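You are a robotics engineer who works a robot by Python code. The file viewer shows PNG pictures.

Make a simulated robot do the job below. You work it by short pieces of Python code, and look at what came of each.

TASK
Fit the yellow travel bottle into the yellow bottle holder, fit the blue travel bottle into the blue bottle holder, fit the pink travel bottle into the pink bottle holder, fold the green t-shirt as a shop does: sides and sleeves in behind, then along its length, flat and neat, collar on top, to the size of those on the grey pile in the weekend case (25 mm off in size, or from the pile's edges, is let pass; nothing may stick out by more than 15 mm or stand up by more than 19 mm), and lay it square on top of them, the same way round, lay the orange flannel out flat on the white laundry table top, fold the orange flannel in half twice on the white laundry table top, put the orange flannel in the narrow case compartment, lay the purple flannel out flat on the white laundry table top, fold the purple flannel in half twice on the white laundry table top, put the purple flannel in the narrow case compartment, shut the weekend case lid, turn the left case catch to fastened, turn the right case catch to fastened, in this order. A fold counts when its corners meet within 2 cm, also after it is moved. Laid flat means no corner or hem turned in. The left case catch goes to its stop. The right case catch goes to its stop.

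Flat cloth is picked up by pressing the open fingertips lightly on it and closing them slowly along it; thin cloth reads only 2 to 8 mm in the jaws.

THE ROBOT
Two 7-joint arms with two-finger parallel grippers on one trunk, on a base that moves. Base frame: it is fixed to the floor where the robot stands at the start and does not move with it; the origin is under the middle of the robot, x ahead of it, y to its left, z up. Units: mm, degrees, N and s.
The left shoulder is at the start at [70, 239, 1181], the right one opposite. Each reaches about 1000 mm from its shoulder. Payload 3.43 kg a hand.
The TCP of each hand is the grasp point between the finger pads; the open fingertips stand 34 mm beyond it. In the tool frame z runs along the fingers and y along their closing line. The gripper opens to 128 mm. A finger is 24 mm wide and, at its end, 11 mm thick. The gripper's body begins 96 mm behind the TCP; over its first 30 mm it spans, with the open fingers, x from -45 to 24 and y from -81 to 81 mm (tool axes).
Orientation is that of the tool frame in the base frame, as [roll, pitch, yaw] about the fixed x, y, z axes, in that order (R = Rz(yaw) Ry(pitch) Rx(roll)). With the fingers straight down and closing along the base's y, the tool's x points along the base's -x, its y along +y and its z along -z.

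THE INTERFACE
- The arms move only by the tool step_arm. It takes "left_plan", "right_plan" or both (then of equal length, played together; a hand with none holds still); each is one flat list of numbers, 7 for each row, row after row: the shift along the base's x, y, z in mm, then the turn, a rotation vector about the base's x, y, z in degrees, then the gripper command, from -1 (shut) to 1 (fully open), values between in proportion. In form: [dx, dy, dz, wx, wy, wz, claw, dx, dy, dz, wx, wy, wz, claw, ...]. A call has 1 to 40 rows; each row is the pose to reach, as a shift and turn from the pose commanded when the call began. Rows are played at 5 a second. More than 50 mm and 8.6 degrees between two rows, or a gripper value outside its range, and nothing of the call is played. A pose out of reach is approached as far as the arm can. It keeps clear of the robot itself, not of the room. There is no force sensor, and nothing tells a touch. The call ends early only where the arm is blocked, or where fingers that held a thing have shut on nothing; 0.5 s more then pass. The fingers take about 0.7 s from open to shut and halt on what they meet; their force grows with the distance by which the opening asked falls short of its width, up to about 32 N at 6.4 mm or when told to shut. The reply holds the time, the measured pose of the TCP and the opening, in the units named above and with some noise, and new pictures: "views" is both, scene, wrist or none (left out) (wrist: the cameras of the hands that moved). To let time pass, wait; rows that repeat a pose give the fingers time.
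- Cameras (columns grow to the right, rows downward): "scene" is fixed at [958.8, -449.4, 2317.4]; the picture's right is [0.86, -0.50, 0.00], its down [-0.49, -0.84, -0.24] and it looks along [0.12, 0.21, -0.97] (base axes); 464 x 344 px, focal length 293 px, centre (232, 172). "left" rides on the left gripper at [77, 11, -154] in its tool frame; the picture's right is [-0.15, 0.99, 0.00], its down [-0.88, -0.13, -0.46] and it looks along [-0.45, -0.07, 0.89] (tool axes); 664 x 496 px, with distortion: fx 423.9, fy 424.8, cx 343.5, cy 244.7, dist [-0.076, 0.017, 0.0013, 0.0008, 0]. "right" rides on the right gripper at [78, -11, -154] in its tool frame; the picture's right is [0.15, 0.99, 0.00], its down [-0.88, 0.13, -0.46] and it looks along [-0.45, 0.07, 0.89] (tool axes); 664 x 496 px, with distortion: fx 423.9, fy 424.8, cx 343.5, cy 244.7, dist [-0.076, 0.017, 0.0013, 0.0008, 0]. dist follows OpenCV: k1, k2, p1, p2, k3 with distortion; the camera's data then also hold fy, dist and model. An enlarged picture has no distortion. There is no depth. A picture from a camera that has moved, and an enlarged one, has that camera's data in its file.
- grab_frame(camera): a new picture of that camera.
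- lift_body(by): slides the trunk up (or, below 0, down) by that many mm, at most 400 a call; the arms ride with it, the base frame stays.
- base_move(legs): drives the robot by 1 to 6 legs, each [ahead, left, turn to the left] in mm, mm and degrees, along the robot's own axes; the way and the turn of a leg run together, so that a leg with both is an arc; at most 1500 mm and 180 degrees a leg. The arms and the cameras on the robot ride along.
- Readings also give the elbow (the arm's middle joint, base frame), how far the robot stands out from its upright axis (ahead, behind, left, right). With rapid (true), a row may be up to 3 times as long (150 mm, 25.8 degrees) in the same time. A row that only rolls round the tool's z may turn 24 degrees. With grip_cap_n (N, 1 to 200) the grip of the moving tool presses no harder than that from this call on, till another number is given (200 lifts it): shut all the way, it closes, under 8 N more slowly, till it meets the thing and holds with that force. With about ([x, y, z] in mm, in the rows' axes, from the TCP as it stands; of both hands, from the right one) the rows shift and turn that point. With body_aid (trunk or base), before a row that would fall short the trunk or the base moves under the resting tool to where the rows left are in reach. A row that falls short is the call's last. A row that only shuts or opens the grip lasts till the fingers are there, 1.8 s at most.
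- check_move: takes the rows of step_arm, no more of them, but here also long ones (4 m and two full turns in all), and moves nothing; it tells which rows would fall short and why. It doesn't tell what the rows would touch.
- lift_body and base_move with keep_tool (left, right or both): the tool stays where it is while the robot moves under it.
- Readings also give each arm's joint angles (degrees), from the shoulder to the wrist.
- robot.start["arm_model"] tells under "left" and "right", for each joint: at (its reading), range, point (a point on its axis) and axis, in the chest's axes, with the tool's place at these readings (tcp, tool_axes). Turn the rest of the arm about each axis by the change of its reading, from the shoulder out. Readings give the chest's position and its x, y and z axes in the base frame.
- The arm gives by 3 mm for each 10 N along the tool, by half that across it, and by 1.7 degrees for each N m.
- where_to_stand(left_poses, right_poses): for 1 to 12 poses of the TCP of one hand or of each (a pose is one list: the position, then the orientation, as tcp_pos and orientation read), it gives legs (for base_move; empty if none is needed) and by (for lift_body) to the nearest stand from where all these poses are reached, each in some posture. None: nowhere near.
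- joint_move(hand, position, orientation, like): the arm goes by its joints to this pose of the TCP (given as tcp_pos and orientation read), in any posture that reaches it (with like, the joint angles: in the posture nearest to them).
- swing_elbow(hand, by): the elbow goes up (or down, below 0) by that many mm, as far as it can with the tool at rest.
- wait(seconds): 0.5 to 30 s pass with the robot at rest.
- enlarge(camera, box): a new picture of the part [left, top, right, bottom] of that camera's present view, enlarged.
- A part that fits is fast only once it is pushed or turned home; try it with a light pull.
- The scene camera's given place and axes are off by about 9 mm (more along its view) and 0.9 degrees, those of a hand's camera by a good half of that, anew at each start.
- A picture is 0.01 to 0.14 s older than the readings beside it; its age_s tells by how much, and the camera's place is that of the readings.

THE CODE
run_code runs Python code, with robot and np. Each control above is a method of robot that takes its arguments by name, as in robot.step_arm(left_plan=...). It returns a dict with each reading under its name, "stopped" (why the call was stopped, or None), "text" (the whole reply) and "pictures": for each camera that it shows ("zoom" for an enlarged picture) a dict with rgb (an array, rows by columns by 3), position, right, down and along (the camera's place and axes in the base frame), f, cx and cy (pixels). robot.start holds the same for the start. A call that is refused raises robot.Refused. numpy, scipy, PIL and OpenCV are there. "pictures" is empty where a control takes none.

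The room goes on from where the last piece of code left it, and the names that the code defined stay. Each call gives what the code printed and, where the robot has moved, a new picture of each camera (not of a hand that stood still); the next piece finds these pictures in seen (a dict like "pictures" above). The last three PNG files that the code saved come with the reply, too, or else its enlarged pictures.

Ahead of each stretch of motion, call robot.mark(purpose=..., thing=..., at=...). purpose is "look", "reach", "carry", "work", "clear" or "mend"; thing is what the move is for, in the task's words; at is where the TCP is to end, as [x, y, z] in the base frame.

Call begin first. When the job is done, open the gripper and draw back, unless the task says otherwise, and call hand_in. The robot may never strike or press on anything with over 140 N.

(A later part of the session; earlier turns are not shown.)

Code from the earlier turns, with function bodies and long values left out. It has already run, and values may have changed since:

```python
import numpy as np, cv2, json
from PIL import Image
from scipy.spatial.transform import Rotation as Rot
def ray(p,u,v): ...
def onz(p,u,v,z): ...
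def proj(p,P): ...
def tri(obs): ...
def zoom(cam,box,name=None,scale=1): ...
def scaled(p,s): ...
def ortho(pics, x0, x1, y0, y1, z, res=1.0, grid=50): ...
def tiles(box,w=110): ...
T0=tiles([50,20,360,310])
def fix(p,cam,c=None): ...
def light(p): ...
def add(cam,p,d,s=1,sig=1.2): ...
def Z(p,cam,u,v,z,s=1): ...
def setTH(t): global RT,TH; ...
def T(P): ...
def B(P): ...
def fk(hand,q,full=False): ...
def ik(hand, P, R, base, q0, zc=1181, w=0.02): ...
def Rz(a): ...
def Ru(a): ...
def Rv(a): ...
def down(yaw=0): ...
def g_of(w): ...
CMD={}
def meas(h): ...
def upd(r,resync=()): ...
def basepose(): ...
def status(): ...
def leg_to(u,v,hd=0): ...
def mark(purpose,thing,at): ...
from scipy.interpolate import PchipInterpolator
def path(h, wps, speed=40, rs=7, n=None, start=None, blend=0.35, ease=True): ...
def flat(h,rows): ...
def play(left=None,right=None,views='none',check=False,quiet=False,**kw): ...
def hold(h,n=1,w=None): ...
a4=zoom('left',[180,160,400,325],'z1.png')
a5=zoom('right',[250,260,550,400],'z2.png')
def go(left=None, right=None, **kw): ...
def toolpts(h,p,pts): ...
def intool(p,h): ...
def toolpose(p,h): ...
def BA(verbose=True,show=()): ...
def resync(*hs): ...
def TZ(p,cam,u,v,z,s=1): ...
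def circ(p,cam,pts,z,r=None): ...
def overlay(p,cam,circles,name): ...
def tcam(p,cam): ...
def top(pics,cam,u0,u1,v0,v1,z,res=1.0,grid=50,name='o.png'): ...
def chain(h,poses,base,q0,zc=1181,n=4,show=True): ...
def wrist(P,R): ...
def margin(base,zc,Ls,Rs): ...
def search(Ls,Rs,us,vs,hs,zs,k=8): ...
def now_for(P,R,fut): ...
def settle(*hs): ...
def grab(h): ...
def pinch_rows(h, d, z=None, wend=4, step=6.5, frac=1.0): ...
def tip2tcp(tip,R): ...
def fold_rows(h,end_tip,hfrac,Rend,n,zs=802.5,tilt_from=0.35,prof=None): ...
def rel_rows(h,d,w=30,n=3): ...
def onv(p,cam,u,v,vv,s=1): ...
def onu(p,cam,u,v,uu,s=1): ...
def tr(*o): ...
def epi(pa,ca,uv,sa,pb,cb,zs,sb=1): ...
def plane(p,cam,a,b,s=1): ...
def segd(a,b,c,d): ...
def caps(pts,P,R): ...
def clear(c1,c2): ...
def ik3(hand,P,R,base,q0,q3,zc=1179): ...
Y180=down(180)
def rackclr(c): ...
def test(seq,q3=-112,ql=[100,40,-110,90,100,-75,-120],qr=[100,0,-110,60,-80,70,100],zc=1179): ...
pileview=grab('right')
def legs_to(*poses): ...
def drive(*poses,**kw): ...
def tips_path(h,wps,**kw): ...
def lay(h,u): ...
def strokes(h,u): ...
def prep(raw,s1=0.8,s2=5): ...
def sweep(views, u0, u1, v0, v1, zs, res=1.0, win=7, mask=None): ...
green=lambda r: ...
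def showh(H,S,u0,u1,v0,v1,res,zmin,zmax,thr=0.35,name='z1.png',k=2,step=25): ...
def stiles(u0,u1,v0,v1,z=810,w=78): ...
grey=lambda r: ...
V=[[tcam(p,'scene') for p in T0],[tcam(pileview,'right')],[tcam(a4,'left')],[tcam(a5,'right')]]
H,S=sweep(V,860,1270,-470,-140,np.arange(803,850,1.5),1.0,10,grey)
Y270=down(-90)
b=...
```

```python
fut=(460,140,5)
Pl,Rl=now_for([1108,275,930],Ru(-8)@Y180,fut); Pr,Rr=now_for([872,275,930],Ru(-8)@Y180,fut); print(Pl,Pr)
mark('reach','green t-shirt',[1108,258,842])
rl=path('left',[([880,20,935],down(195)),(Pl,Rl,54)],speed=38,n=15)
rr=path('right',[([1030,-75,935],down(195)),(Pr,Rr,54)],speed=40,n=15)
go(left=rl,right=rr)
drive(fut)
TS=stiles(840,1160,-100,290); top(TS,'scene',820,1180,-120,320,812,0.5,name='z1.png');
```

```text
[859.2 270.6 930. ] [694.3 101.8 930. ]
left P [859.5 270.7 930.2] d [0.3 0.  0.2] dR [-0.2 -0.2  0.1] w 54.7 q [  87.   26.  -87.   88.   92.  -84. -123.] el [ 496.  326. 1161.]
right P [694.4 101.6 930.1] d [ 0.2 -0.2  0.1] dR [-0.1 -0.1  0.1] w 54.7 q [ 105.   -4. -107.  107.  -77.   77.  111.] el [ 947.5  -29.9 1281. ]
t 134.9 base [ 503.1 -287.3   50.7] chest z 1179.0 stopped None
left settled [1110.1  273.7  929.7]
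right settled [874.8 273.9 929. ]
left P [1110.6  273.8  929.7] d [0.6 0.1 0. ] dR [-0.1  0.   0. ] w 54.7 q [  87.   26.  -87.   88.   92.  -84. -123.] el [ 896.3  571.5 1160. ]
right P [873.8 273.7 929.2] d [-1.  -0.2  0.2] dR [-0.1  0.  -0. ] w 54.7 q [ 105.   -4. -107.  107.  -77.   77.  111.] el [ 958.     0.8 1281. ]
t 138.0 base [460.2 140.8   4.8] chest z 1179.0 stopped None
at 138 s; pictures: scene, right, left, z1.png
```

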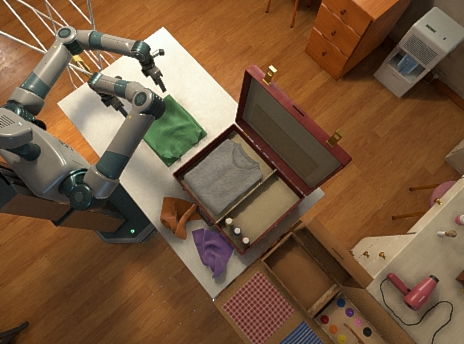

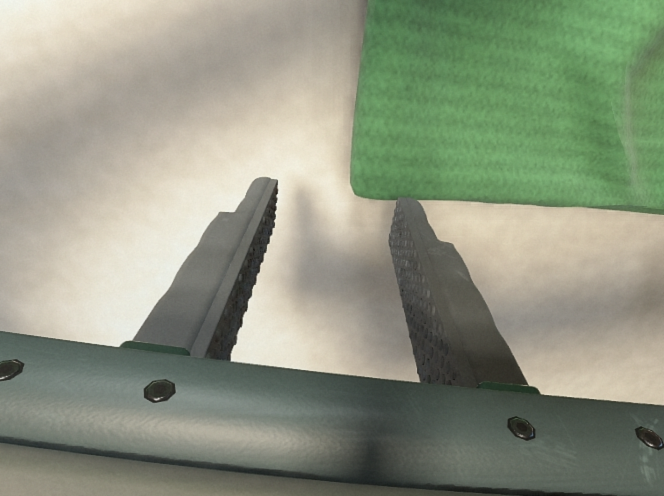

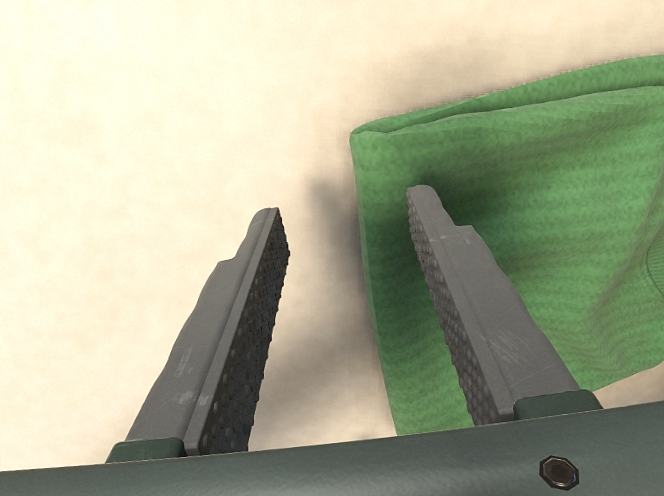

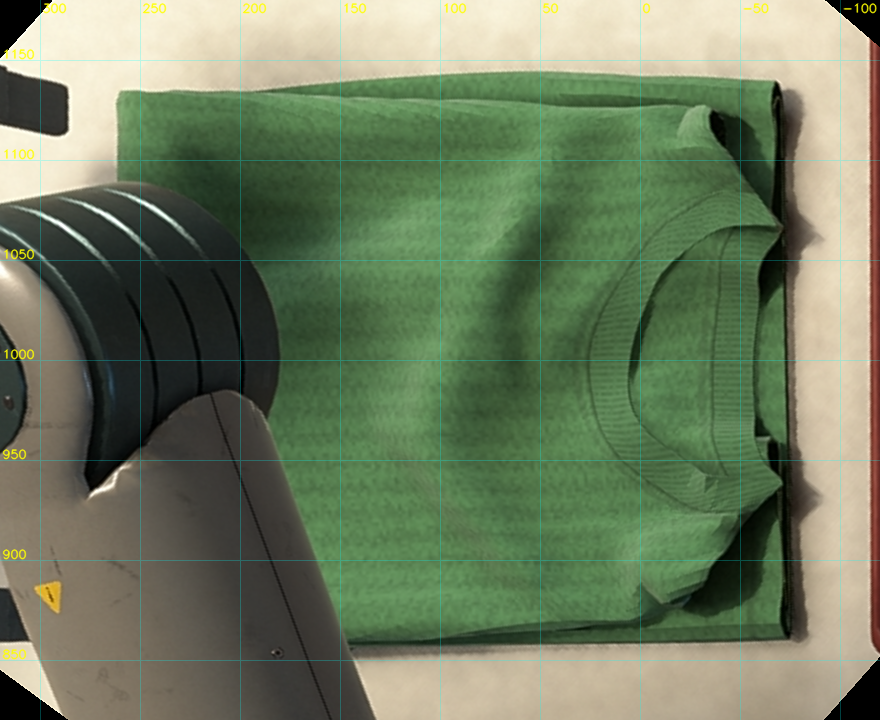

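```python
pl=grab('left'); pr=grab('right')
a,_=top([pl],'left',820,1170,120,320,810,0.5,grid=25,name=None); b,_=top([pr],'right',820,1170,120,320,810,0.5,grid=25,name=None)
Image.fromarray(np.hstack([a,b])).save('z1.png')
V=[[tcam(p,'scene') for p in TS],[tcam(pl,'left')],[tcam(pr,'right')]]
H,S=sweep(V,830,1170,-110,300,np.arange(800,866,1.5),1.0,7,green)
showh(H,S,830,1170,-110,300,1.0,800,860,name='z2.png')
zl=zoom('left',[320,70,520,220],'z3.png')
```

```text
at 138 s; pictures: z1.png, z2.png, z3.png
```

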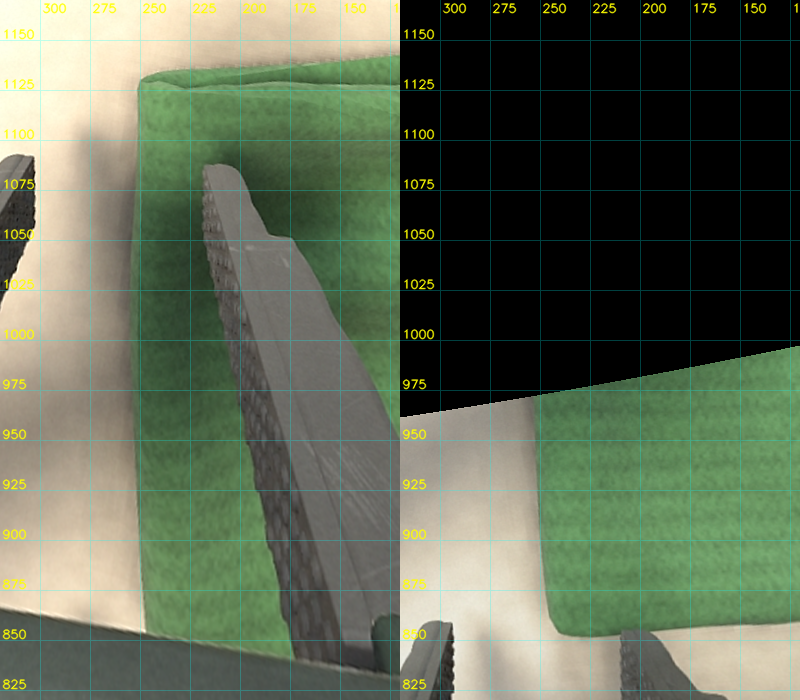

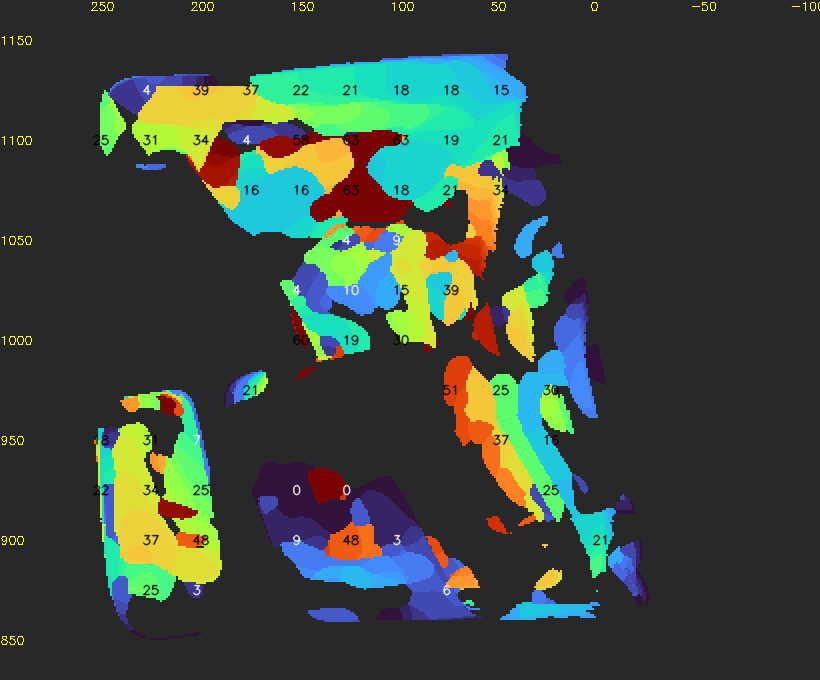

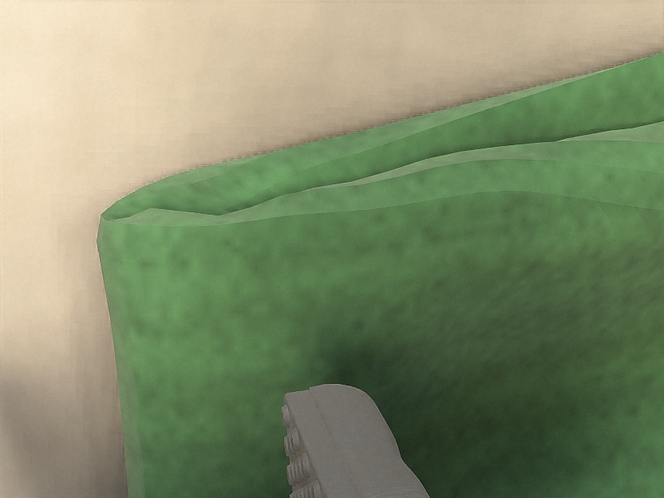

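```python
def scoop_pose(I,out,Rbase,w,h=10.5,amax=22,press=2,t=9):
    # I: inner pad edge; out: horizontal unit vector toward the outer finger
    a=min(np.degrees(np.arcsin(min(1,h/(w+t)))),amax); out=np.array(out,float)
    ax=np.cross([0,0,1.],out); Rr=Rot.from_rotvec(ax*np.radians(a)).as_matrix()
    c=Rr@out; R=Rr@Rbase
    return np.array(I,float)+c*w/2-34*R[:,2]-[0,0,press], R
IL=[1112,217,810.5]; IR=[878,215,810.5]
Pl,Rl=scoop_pose(IL,[0,1,0],Y180,54); Pr,Rr=scoop_pose(IR,[0,1,0],Y180,54); print(Pl,Rl[:,2])
go(left=path('left',[(Pl+[0,3,38],Rl,54),(Pl,)],speed=[22,8],n=9),right=path('right',[(Pr+[0,3,38],Rr,54),(Pr,)],speed=[22,8],n=9))
zl=zoom('left',[200,80,500,305],'z1.png'); zr=zoom('right',[200,80,500,305],'z2.png')
```

```text
[1112.   249.3  837.5] [ 0.  -0.2 -1. ]
left P [1111.9  248.9  840.1] d [-0.1 -0.4  2.6] dR [-0.2 -0.   0.2] w 54.7 q [  79.   23.  -89.   84.   86.  -78. -124.] el [ 897.9  551.9 1104. ]
right P [876.4 246.6 839.7] d [-1.6 -0.7  2.2] dR [0.2 0.  0.1] w 54.7 q [  98.   -3. -115.  108.  -86.   72.  113.] el [ 968.3   -4.1 1223. ]
t 140.0 base [460.2 140.9   4.7] chest z 1179.2 stopped None
at 140 s; pictures: scene, right, left, z1.png, z2.png
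```

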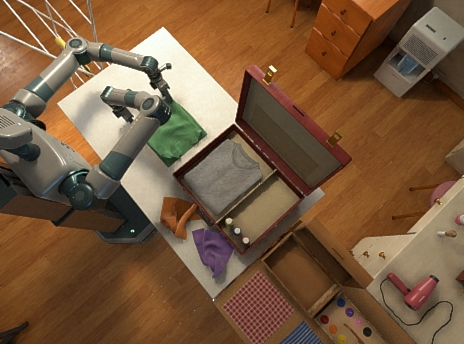

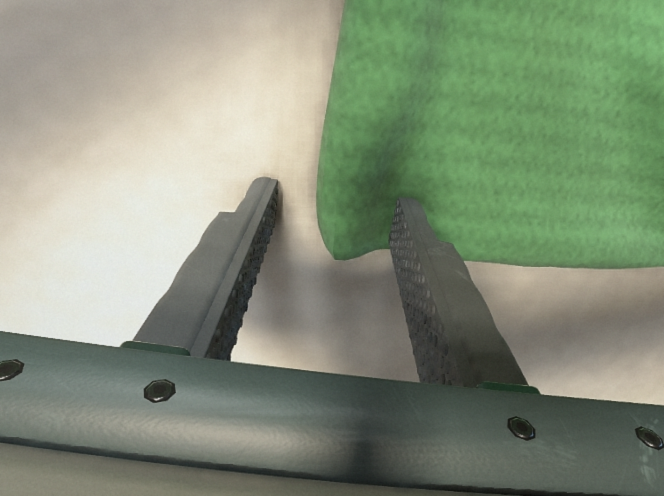

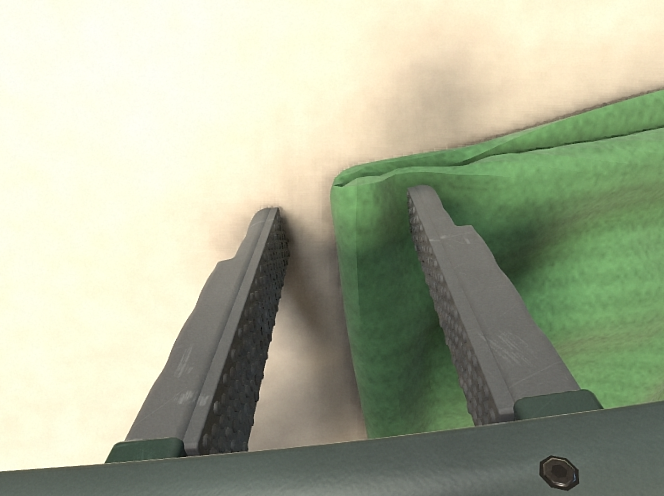

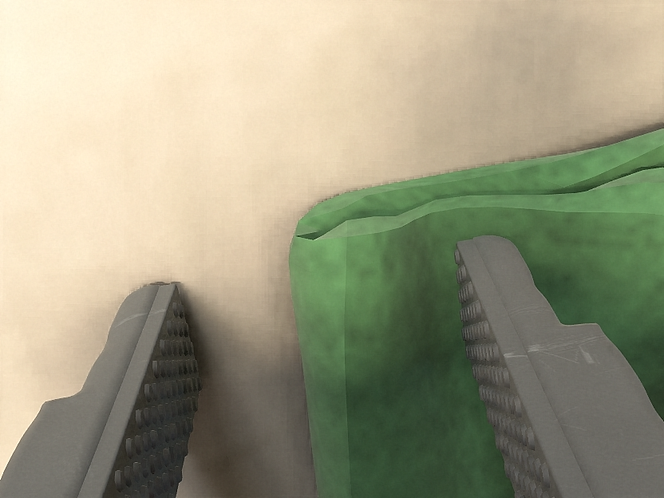

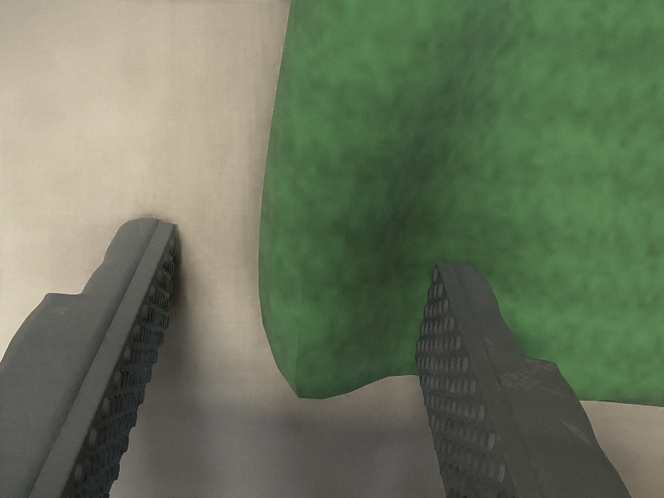

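```python
def scoop_rows(I,out,Rbase,ws=(48,42,36,30,25,20,15),wend=9,**kw):
    rows=[scoop_pose(I,out,Rbase,w,**kw)+(float(w),) for w in ws]
    rows+=[scoop_pose(I,out,Rbase,wend,**kw)+(0.,)]*3
    return rows
mark('work','green t-shirt',[1112,235,840])
play(left=scoop_rows(IL,[0,1,0],Y180),right=scoop_rows(IR,[0,1,0],Y180))
zl=zoom('left',[200,80,500,305],'z1.png'); zr=zoom('right',[200,80,500,305],'z2.png')
```

```text
left P [1112.3  234.7  842.1] d [0.3 0.8 3.8] dR [ 0.  -0.2  0.3] w 8.4 q [  75.   26.  -84.   85.   90.  -70. -129.] el [ 882.5  573.9 1082. ]
right P [876.5 232.4 841. ] d [-1.5  0.5  2.7] dR [-0.  -0.1 -0. ] w 8.6 q [  98.   -9. -117.  102.  -79.   81.  110.] el [ 958.1   35.3 1224. ]
t 142.4 base [460.2 140.9   4.8] chest z 1179.6 stopped None
at 143 s; pictures: scene, right, left, z1.png, z2.png
```

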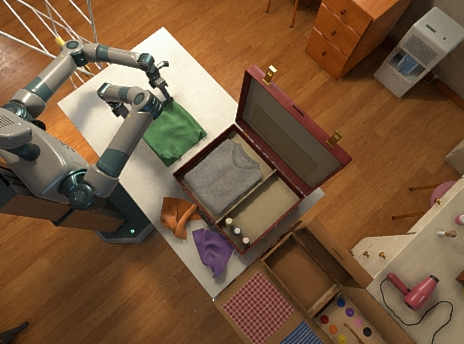

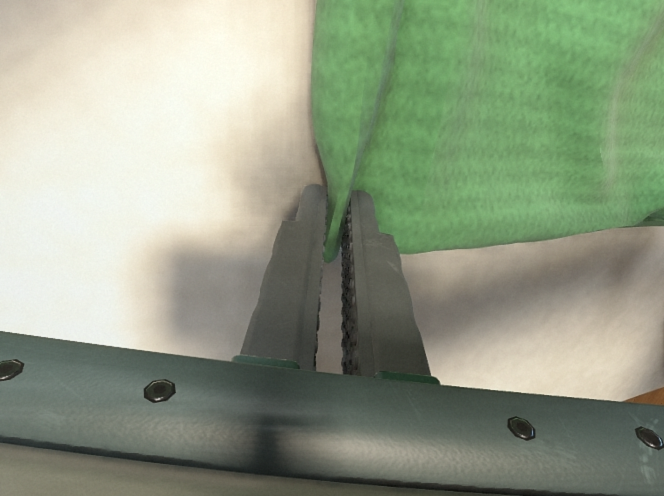

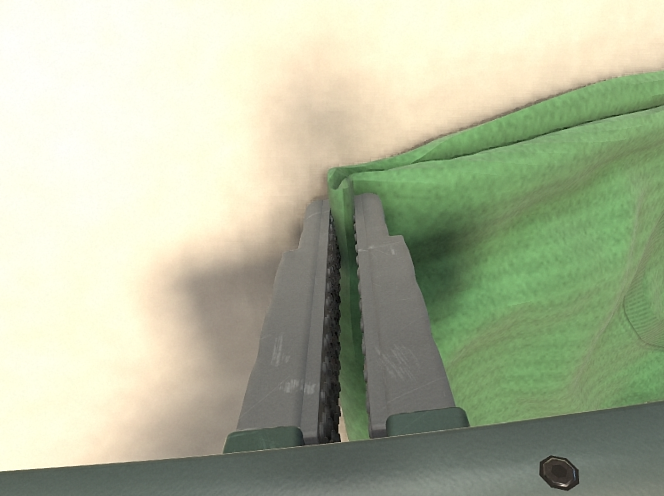

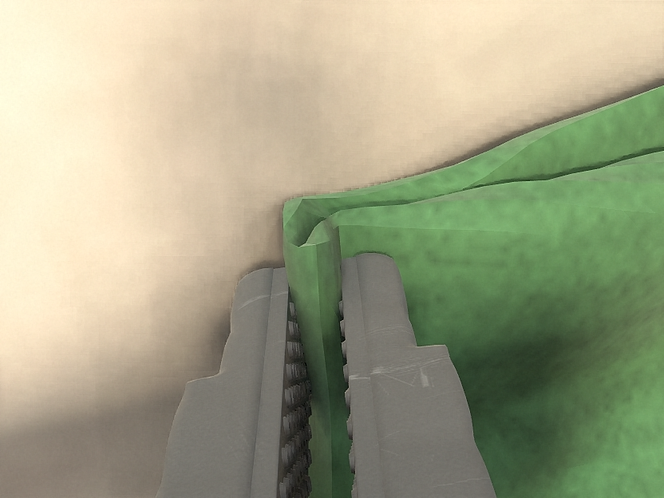

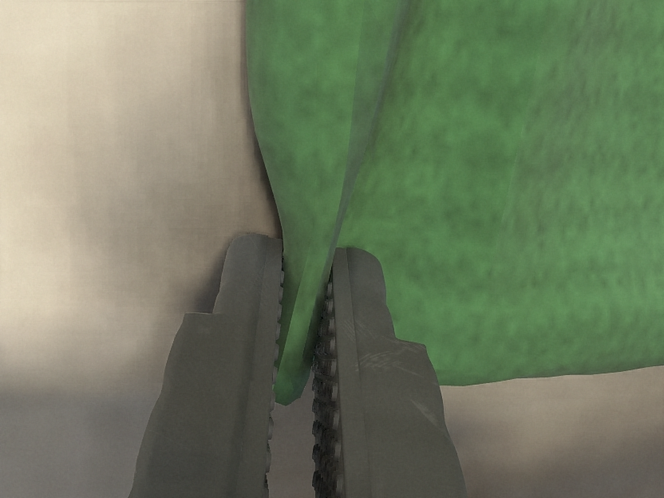

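```python
mark('carry','green t-shirt',[1108,110,1200])
def lift(h,u,du):
    return tips_path(h,[([u,212,850],Ru(-22)@Y180),([u+du,175,980],Ru(-14)@Y180),([u+du,125,1100],Ru(-4)@Y180),([u+du,110,1165],Y180)],speed=[18,30,30,20],n=17)
go(left=lift('left',1112,-3),right=lift('right',878,-6))
z2=zoom('scene',[60,30,230,200],'z3.png',2)
```

```text
left P [1109.3  110.  1198.9] d [ 0.3 -0.  -0.1] dR [-0.  -0.1 -0. ] w 8.0 q [ 112.   -2.  -84.   58.  106. -105. -121.] el [ 909.1  370.1 1340. ]
right P [ 870.6  110.5 1199.4] d [-1.4  0.5  0.4] dR [-0.3 -0.1 -0. ] w 8.6 q [126.  26. -88. 118. -53.  90.  98.] el [ 884.3 -224.8 1417. ]
t 147.8 base [460.2 140.9   4.7] chest z 1179.0 stopped None
at 148 s; pictures: scene, right, left, z3.png
```

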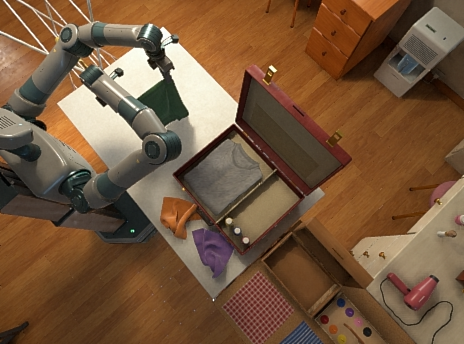

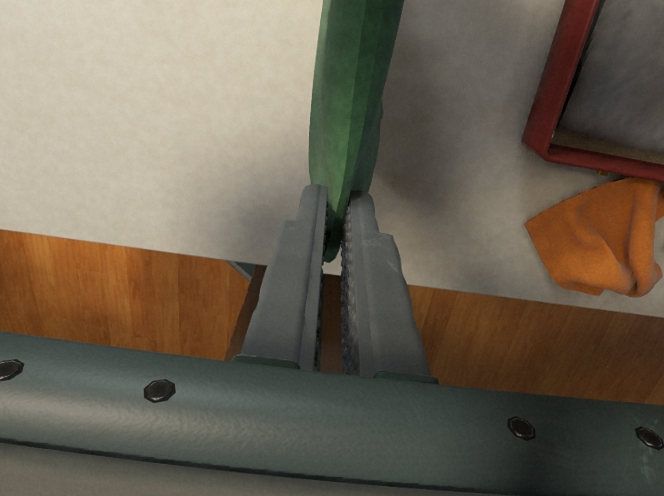

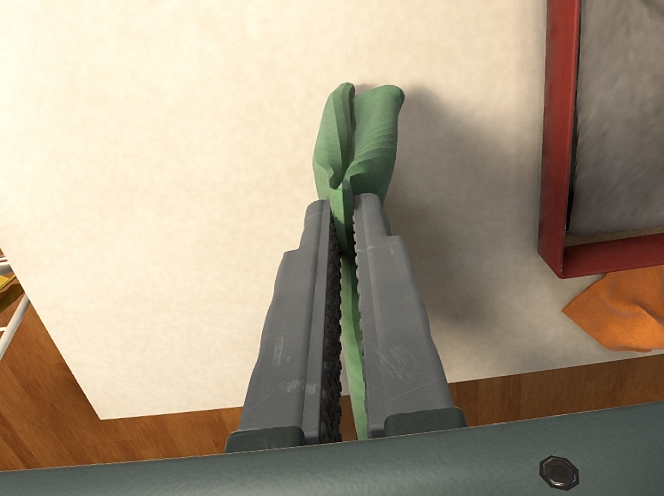

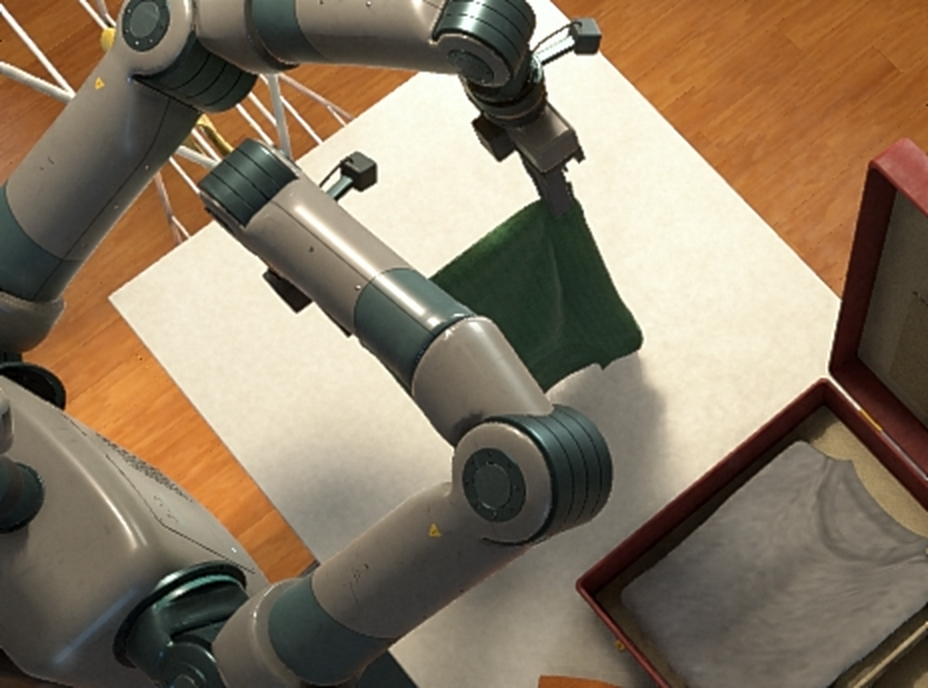

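```python
zl=zoom('left',[270,65,450,200],'z1.png',1.3)
z2=zoom('scene',[130,72,205,130],'z2.png',2)
a=np.array(Image.open('z2.png')).astype(float); Image.fromarray(np.clip((a/255)**0.6*255,0,255).astype(np.uint8)).save('z2.png')
```

```text
at 148 s; pictures: z1.png, z2.png
```

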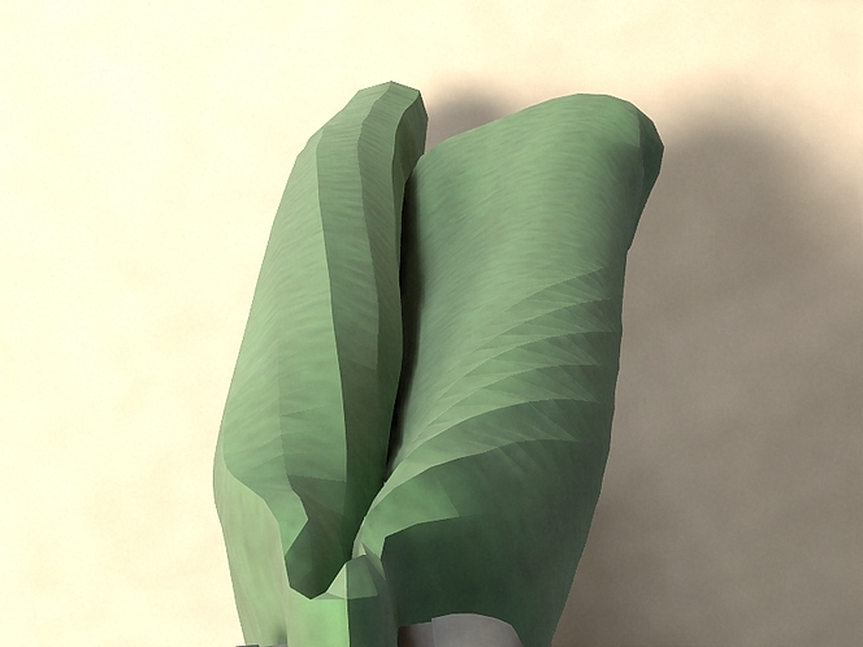

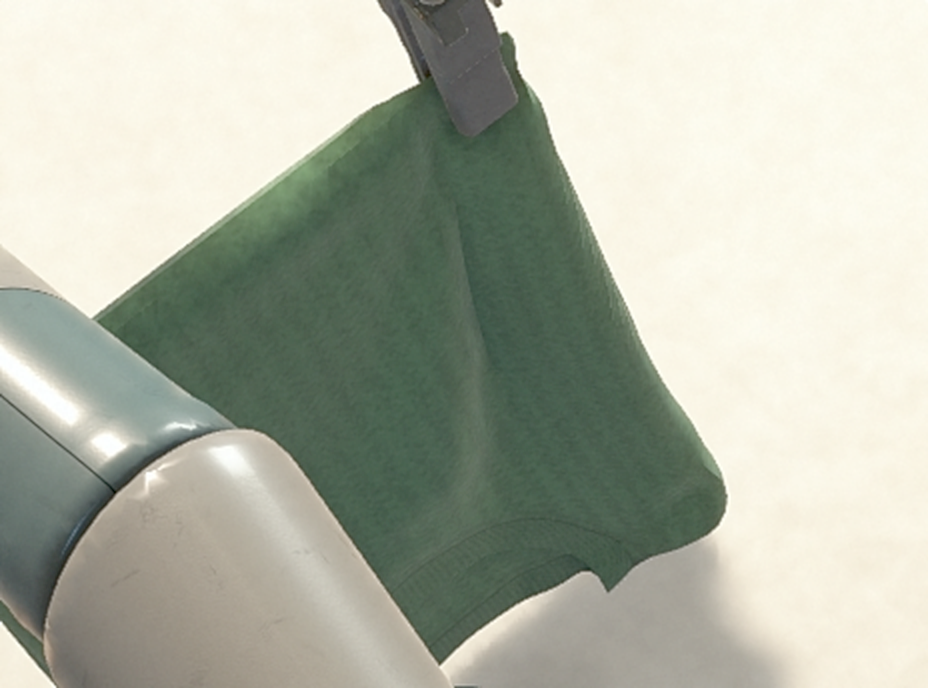

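```python
def pair_rows(wps,half=119.3,n=None,speed=35):
    # wps: (mid tip, angle of the line from right hand to left hand, lean); the hands' yaw follows the line
    pl,Rl,_=CMD['left']; pr,Rr,_=CMD['right']; tl=pl+34*Rl[:,2]; tr_=pr+34*Rr[:,2]
    a0=np.degrees(np.arctan2(*(tl-tr_)[[1,0]])); lean0=np.degrees(np.arcsin((Rz(-a0)@Rl[:,2])[1]))*-1
    K=np.array([list((tl+tr_)/2)+[a0,lean0]]+[list(w[0])+[w[1],w[2]] for w in wps],float)
    sp=np.broadcast_to(speed,len(wps))
    L=[max((np.linalg.norm(K[i+1,:3]-K[i,:3])+half*abs(np.radians(K[i+1,3]-K[i,3]))*0.5)/sp[i],abs(K[i+1,3]-K[i,3])/6,0.3) for i in range(len(wps))]
    t=np.r_[0,np.cumsum(L)]; N=n or int(np.ceil(t[-1]+2)); x=np.arange(1,N+1)/N; e=min(0.3,2.5/N); v=1/(1-e)
    x=np.clip(np.where(x<e,v*x*x/(2*e),np.where(x>1-e,1-v*(1-x)**2/(2*e),v*(x-e/2))),0,1)*t[-1]
    Kk=PchipInterpolator(t,K)(x) if len(wps)>1 else K[0]+np.outer(x/t[-1],K[1]-K[0])
    rl=[];rr=[]
    for k in Kk:
        R=Rz(k[3])@Ru(-k[4])@Y180; d=Rz(k[3])@[half,0,0]
        rl.append((tip2tcp(k[:3]+d,R),R,0.)); rr.append((tip2tcp(k[:3]-d,R),R,0.))
    return rl,rr
rl,rr=pair_rows([([1060,160,1208],94.7,8)],n=18)
mark('carry','green t-shirt',[921,-186,870])
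go(left=rl,right=rr)
drive((455,-305,0))
z2=zoom('scene',[150,90,320,260],'z3.png',2)
```

```text
left P [1046.5  279.7 1242.1] d [1.  1.1 0.4] dR [ 0.2  0.2 -0. ] w 7.4 q [122.  24. -90.  90. 112. -99. -22.] el [ 840.9  557.  1392. ]
right P [1063.7   41.1 1242.1] d [-1.4  0.4  0.4] dR [ 0.1  0.  -0.1] w 8.4 q [121.  31. -89.  94. -70. 101. -25.] el [ 895.7 -257.3 1378. ]
t 152.6 base [460.2 140.9   4.7] chest z 1179.5 stopped None
left settled [1051.3 -210.9 1242.1]
right settled [1050.6 -448.6 1241.8]
left P [1051.6 -211.4 1242. ] d [ 0.3 -0.4 -0.1] dR [ 0. -0. -0.] w 7.4 q [122.  24. -90.  90. 112. -99. -22.] el [ 869.    82.7 1392. ]
right P [1050.5 -450.7 1241.8] d [-0.2 -2.1 -0. ] dR [-0.  -0.  -0.1] w 8.4 q [121.  31. -89.  94. -70. 101. -25.] el [ 859.4 -734.3 1378. ]
t 155.8 base [ 456.  -308.4    0.1] chest z 1179.5 stopped None
at 156 s; pictures: scene, right, left, z3.png
```

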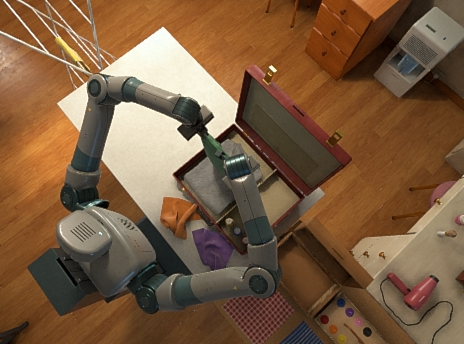

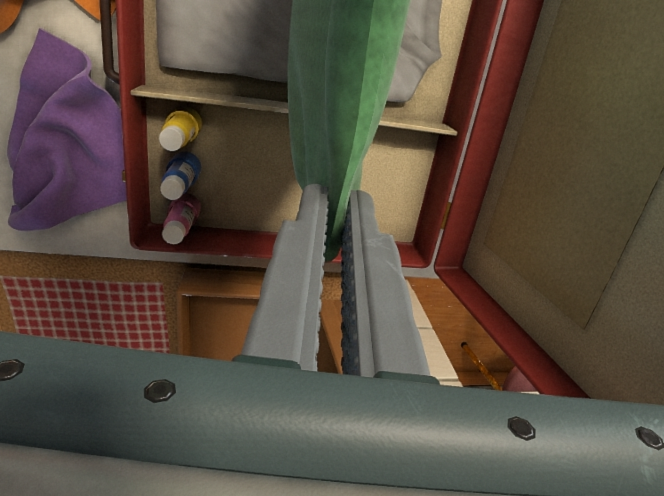

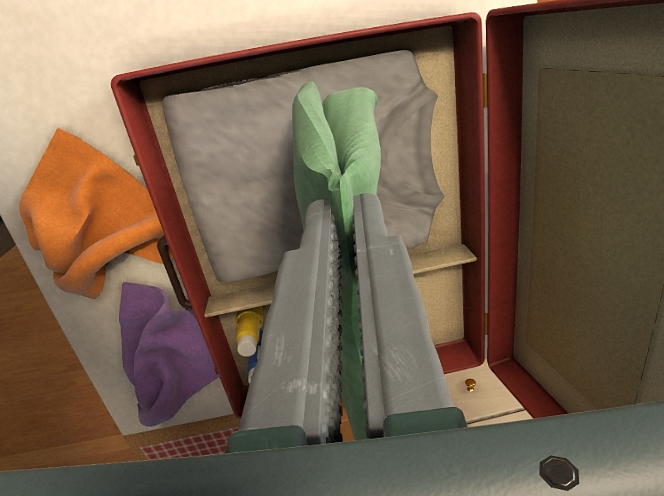

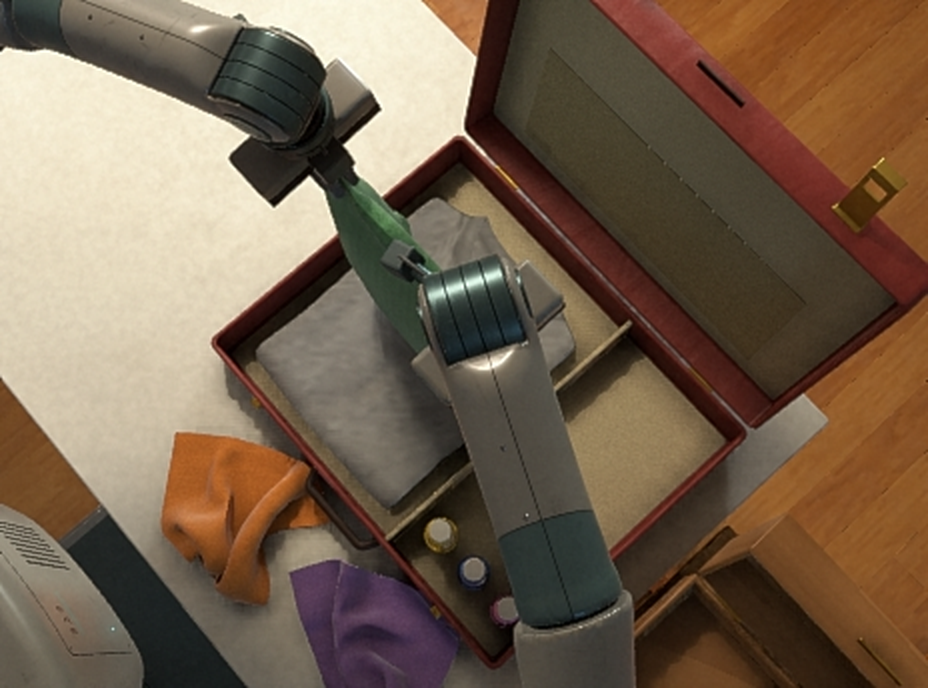

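```python
pl=grab('left'); P,R=toolpose(pl,'left'); tip=P+34*R[:,2]; print(tip)
for n,uv in (('hem',(308,82)),('hemL',(295,100)),('shoulder',(372,90)),('sh2',(330,93))):
    print(n,TZ(pl,'left',*uv,tip[2]-290)-tip)
zl=zoom('left',[260,60,430,200],'z1.png')
top([pl],'left',840,1300,-500,-100,818,0.6,name='z2.png');
```

```text
[1056.  -210.5 1208.4]
hem [   7.9   35.7 -290. ]
hemL [  -8.8   20.4 -290. ]
shoulder [  73.2   16.6 -290. ]
sh2 [  28.6   21.  -290. ]
at 156 s; pictures: z1.png, z2.png
```

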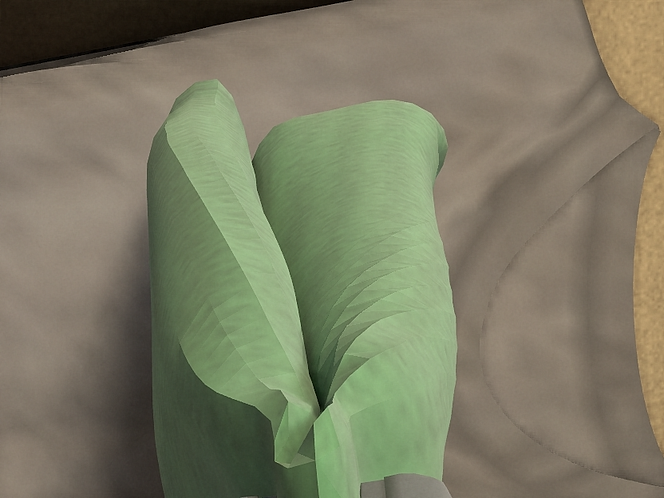

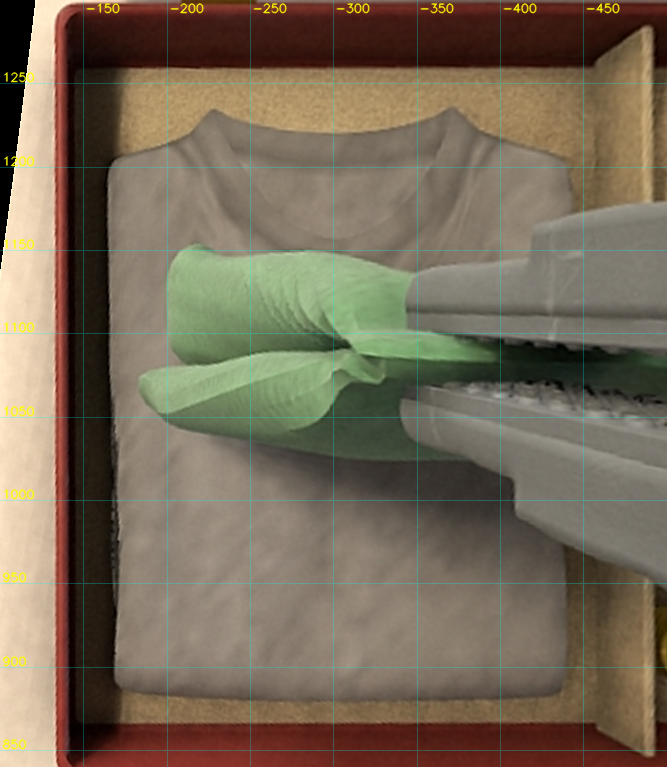

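```python
VM=-309
rl,rr=pair_rows([([1170,VM,1212],90,16),([1222,VM,1195],90,20),([1222,VM,1135],90,20),([1200,VM,1100],90,20),([1156,VM,1066],90,20),([1100,VM,1018],90,20)],speed=[28,20,16,16,20,20])
go(left=rl,right=rr)
zl=zoom('left',[230,0,664,325],'z1.png')
z2=zoom('scene',[170,100,300,230],'z3.png',2)
```

```text
left P [1088.8 -189.9 1049.5] d [ 0.4 -0.2 -0.4] dR [-0.1  0.  -0. ] w 7.4 q [108.  31. -99. 109.  85. -81. -11.] el [ 891.6  129.4 1293. ]
right P [1088.  -430.  1050.4] d [-0.4 -1.7  0.5] dR [-0.2  0.  -0. ] w 8.4 q [107.  33. -97. 110. -96.  83. -12.] el [ 892.3 -749.4 1283. ]
t 161.9 base [ 456.  -308.4    0.1] chest z 1179.0 stopped None
at 162 s; pictures: scene, right, left, z1.png, z3.png
```

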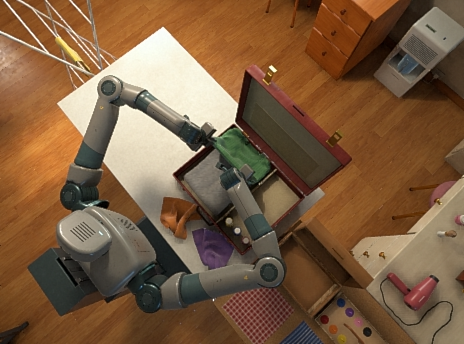

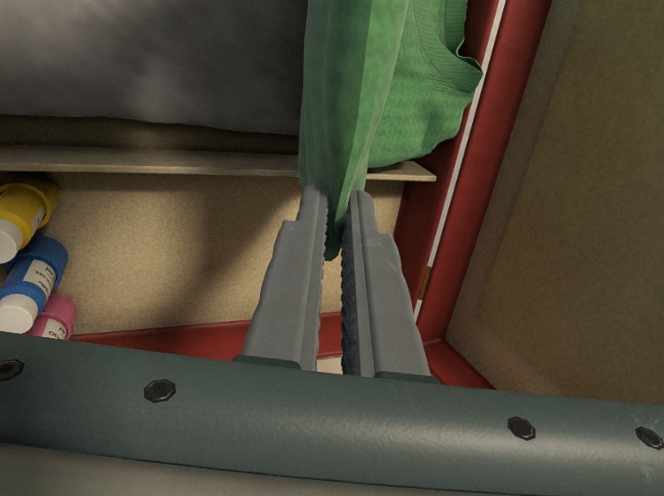

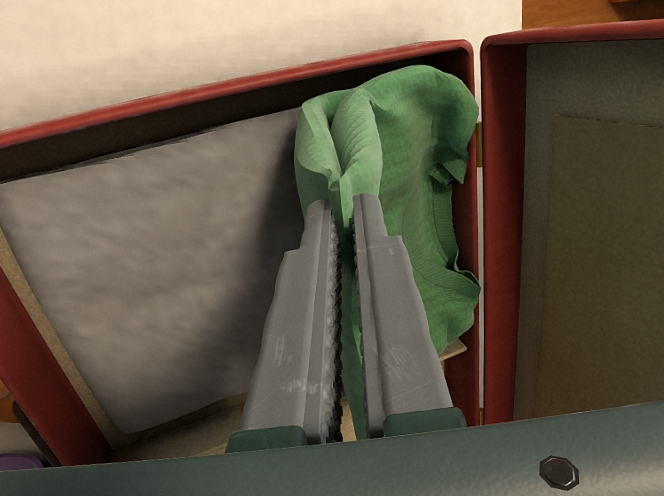

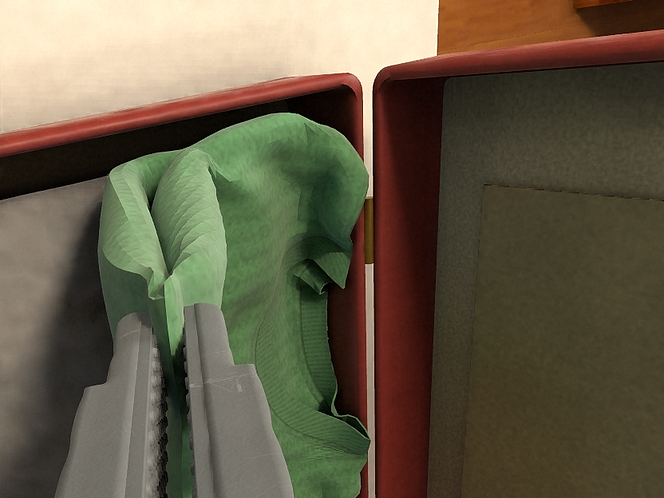

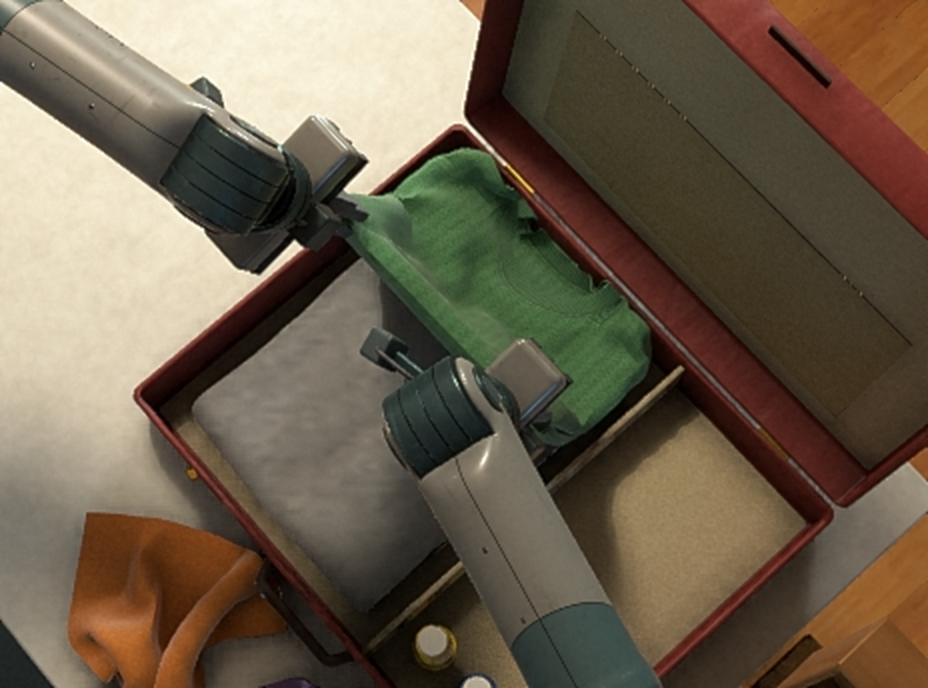

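```python
rl,rr=pair_rows([([1045,VM,970],90,20),([978,VM,905],90,20),([938,VM,862],90,20),([923,VM,840],90,20)],speed=[20,20,16,9])
go(left=rl,right=rr)
z2=zoom('scene',[170,100,300,230],'z3.png',2)
pl=grab('left'); pr=grab('right')
top([pl],'left',840,1300,-500,-100,830,0.6,name='z2.png');
```

```text
left P [ 911.6 -190.5  872.8] d [ 0.2 -0.8  0.9] dR [-0.1 -0.3 -0.1] w 7.6 q [  92.   30. -111.  140.   57.  -84.   24.] el [ 911.1  124.9 1186. ]
right P [ 911.5 -430.7  872.5] d [ 0.2 -2.4  0.6] dR [ 0.1  0.1 -0. ] w 8.4 q [  91.   33. -109.  141. -123.   85.   22.] el [ 906.4 -749.8 1175. ]
t 166.7 base [ 456.  -308.4    0.1] chest z 1180.0 stopped None
at 167 s; pictures: scene, right, left, z3.png, z2.png
```

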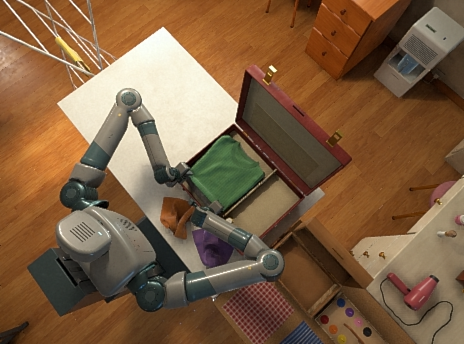

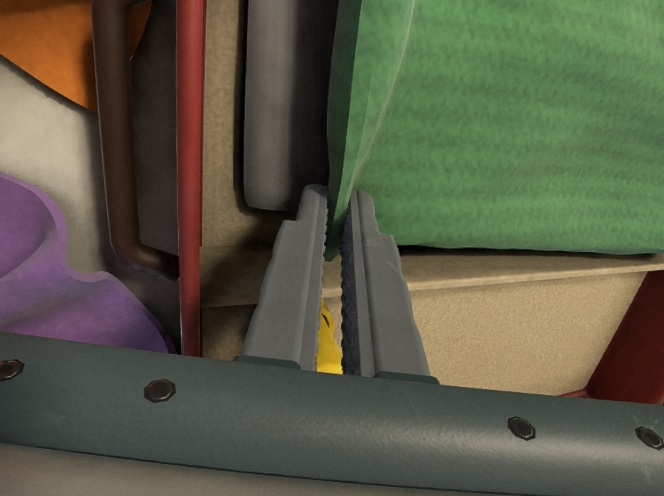

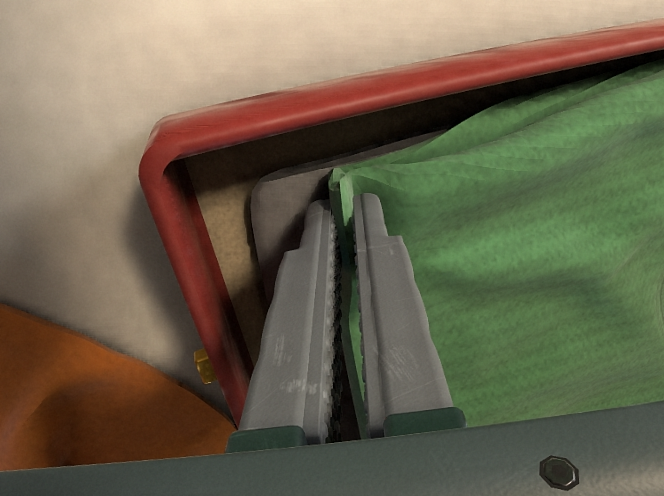

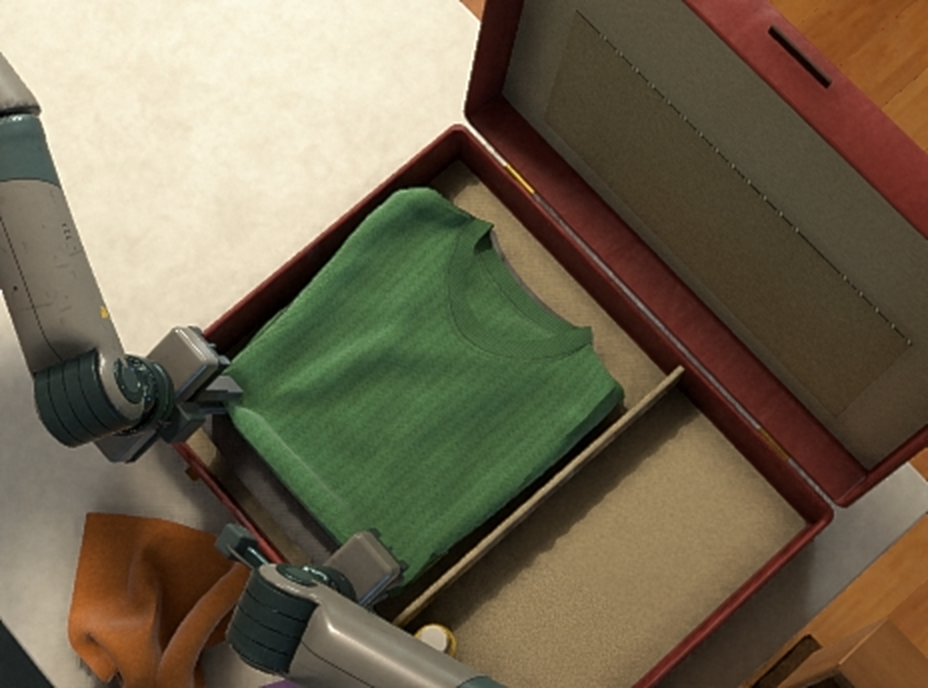

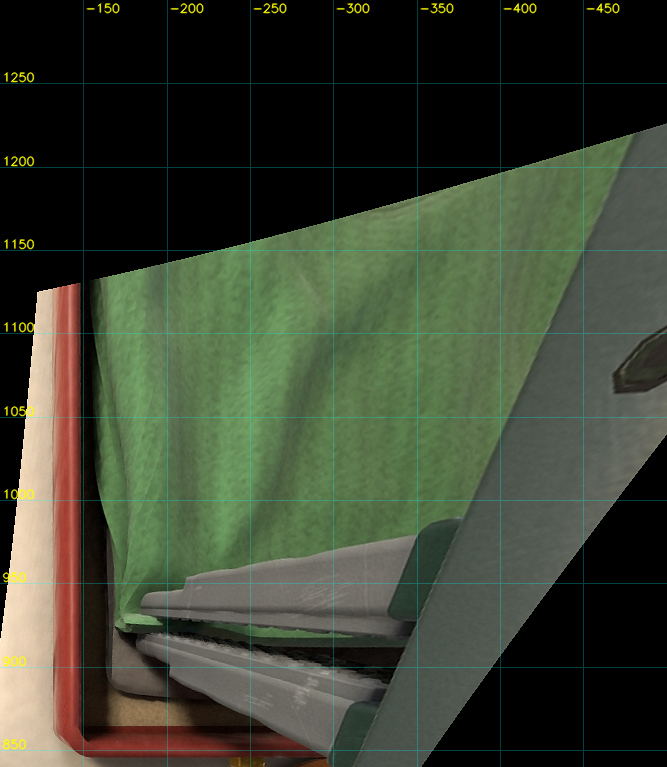

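```python
PILE=np.array([(885,-166),(1205,-163),(1215,-213),(1238,-231),(1224,-300),(1239,-376),(1222,-395),(1203,-441),(885,-437),(879,-300)],float)
def with_pile(im,u1,v1,res,name):
    im=im.copy(); pts=np.stack([(v1-PILE[:,1])/res,(u1-PILE[:,0])/res],1).round().astype(np.int32)
    cv2.polylines(im,[pts],True,(255,80,255),1,cv2.LINE_AA); Image.fromarray(im).save(name)
TS=stiles(860,1270,-470,-140,830)
im,_=top(TS,'scene',840,1300,-500,-100,832,0.55,name=None); with_pile(im,1300,-100,0.55,'z1.png')
V=[[tcam(p,'scene') for p in TS],[tcam(pl,'left')],[tcam(pr,'right')]]
H,S=sweep(V,860,1270,-480,-130,np.arange(812,890,1.5),1.0,7,green)
showh(H,S,860,1270,-480,-130,1.0,815,875,name='z2.png')
```

```text
at 167 s; pictures: z1.png, z2.png
```

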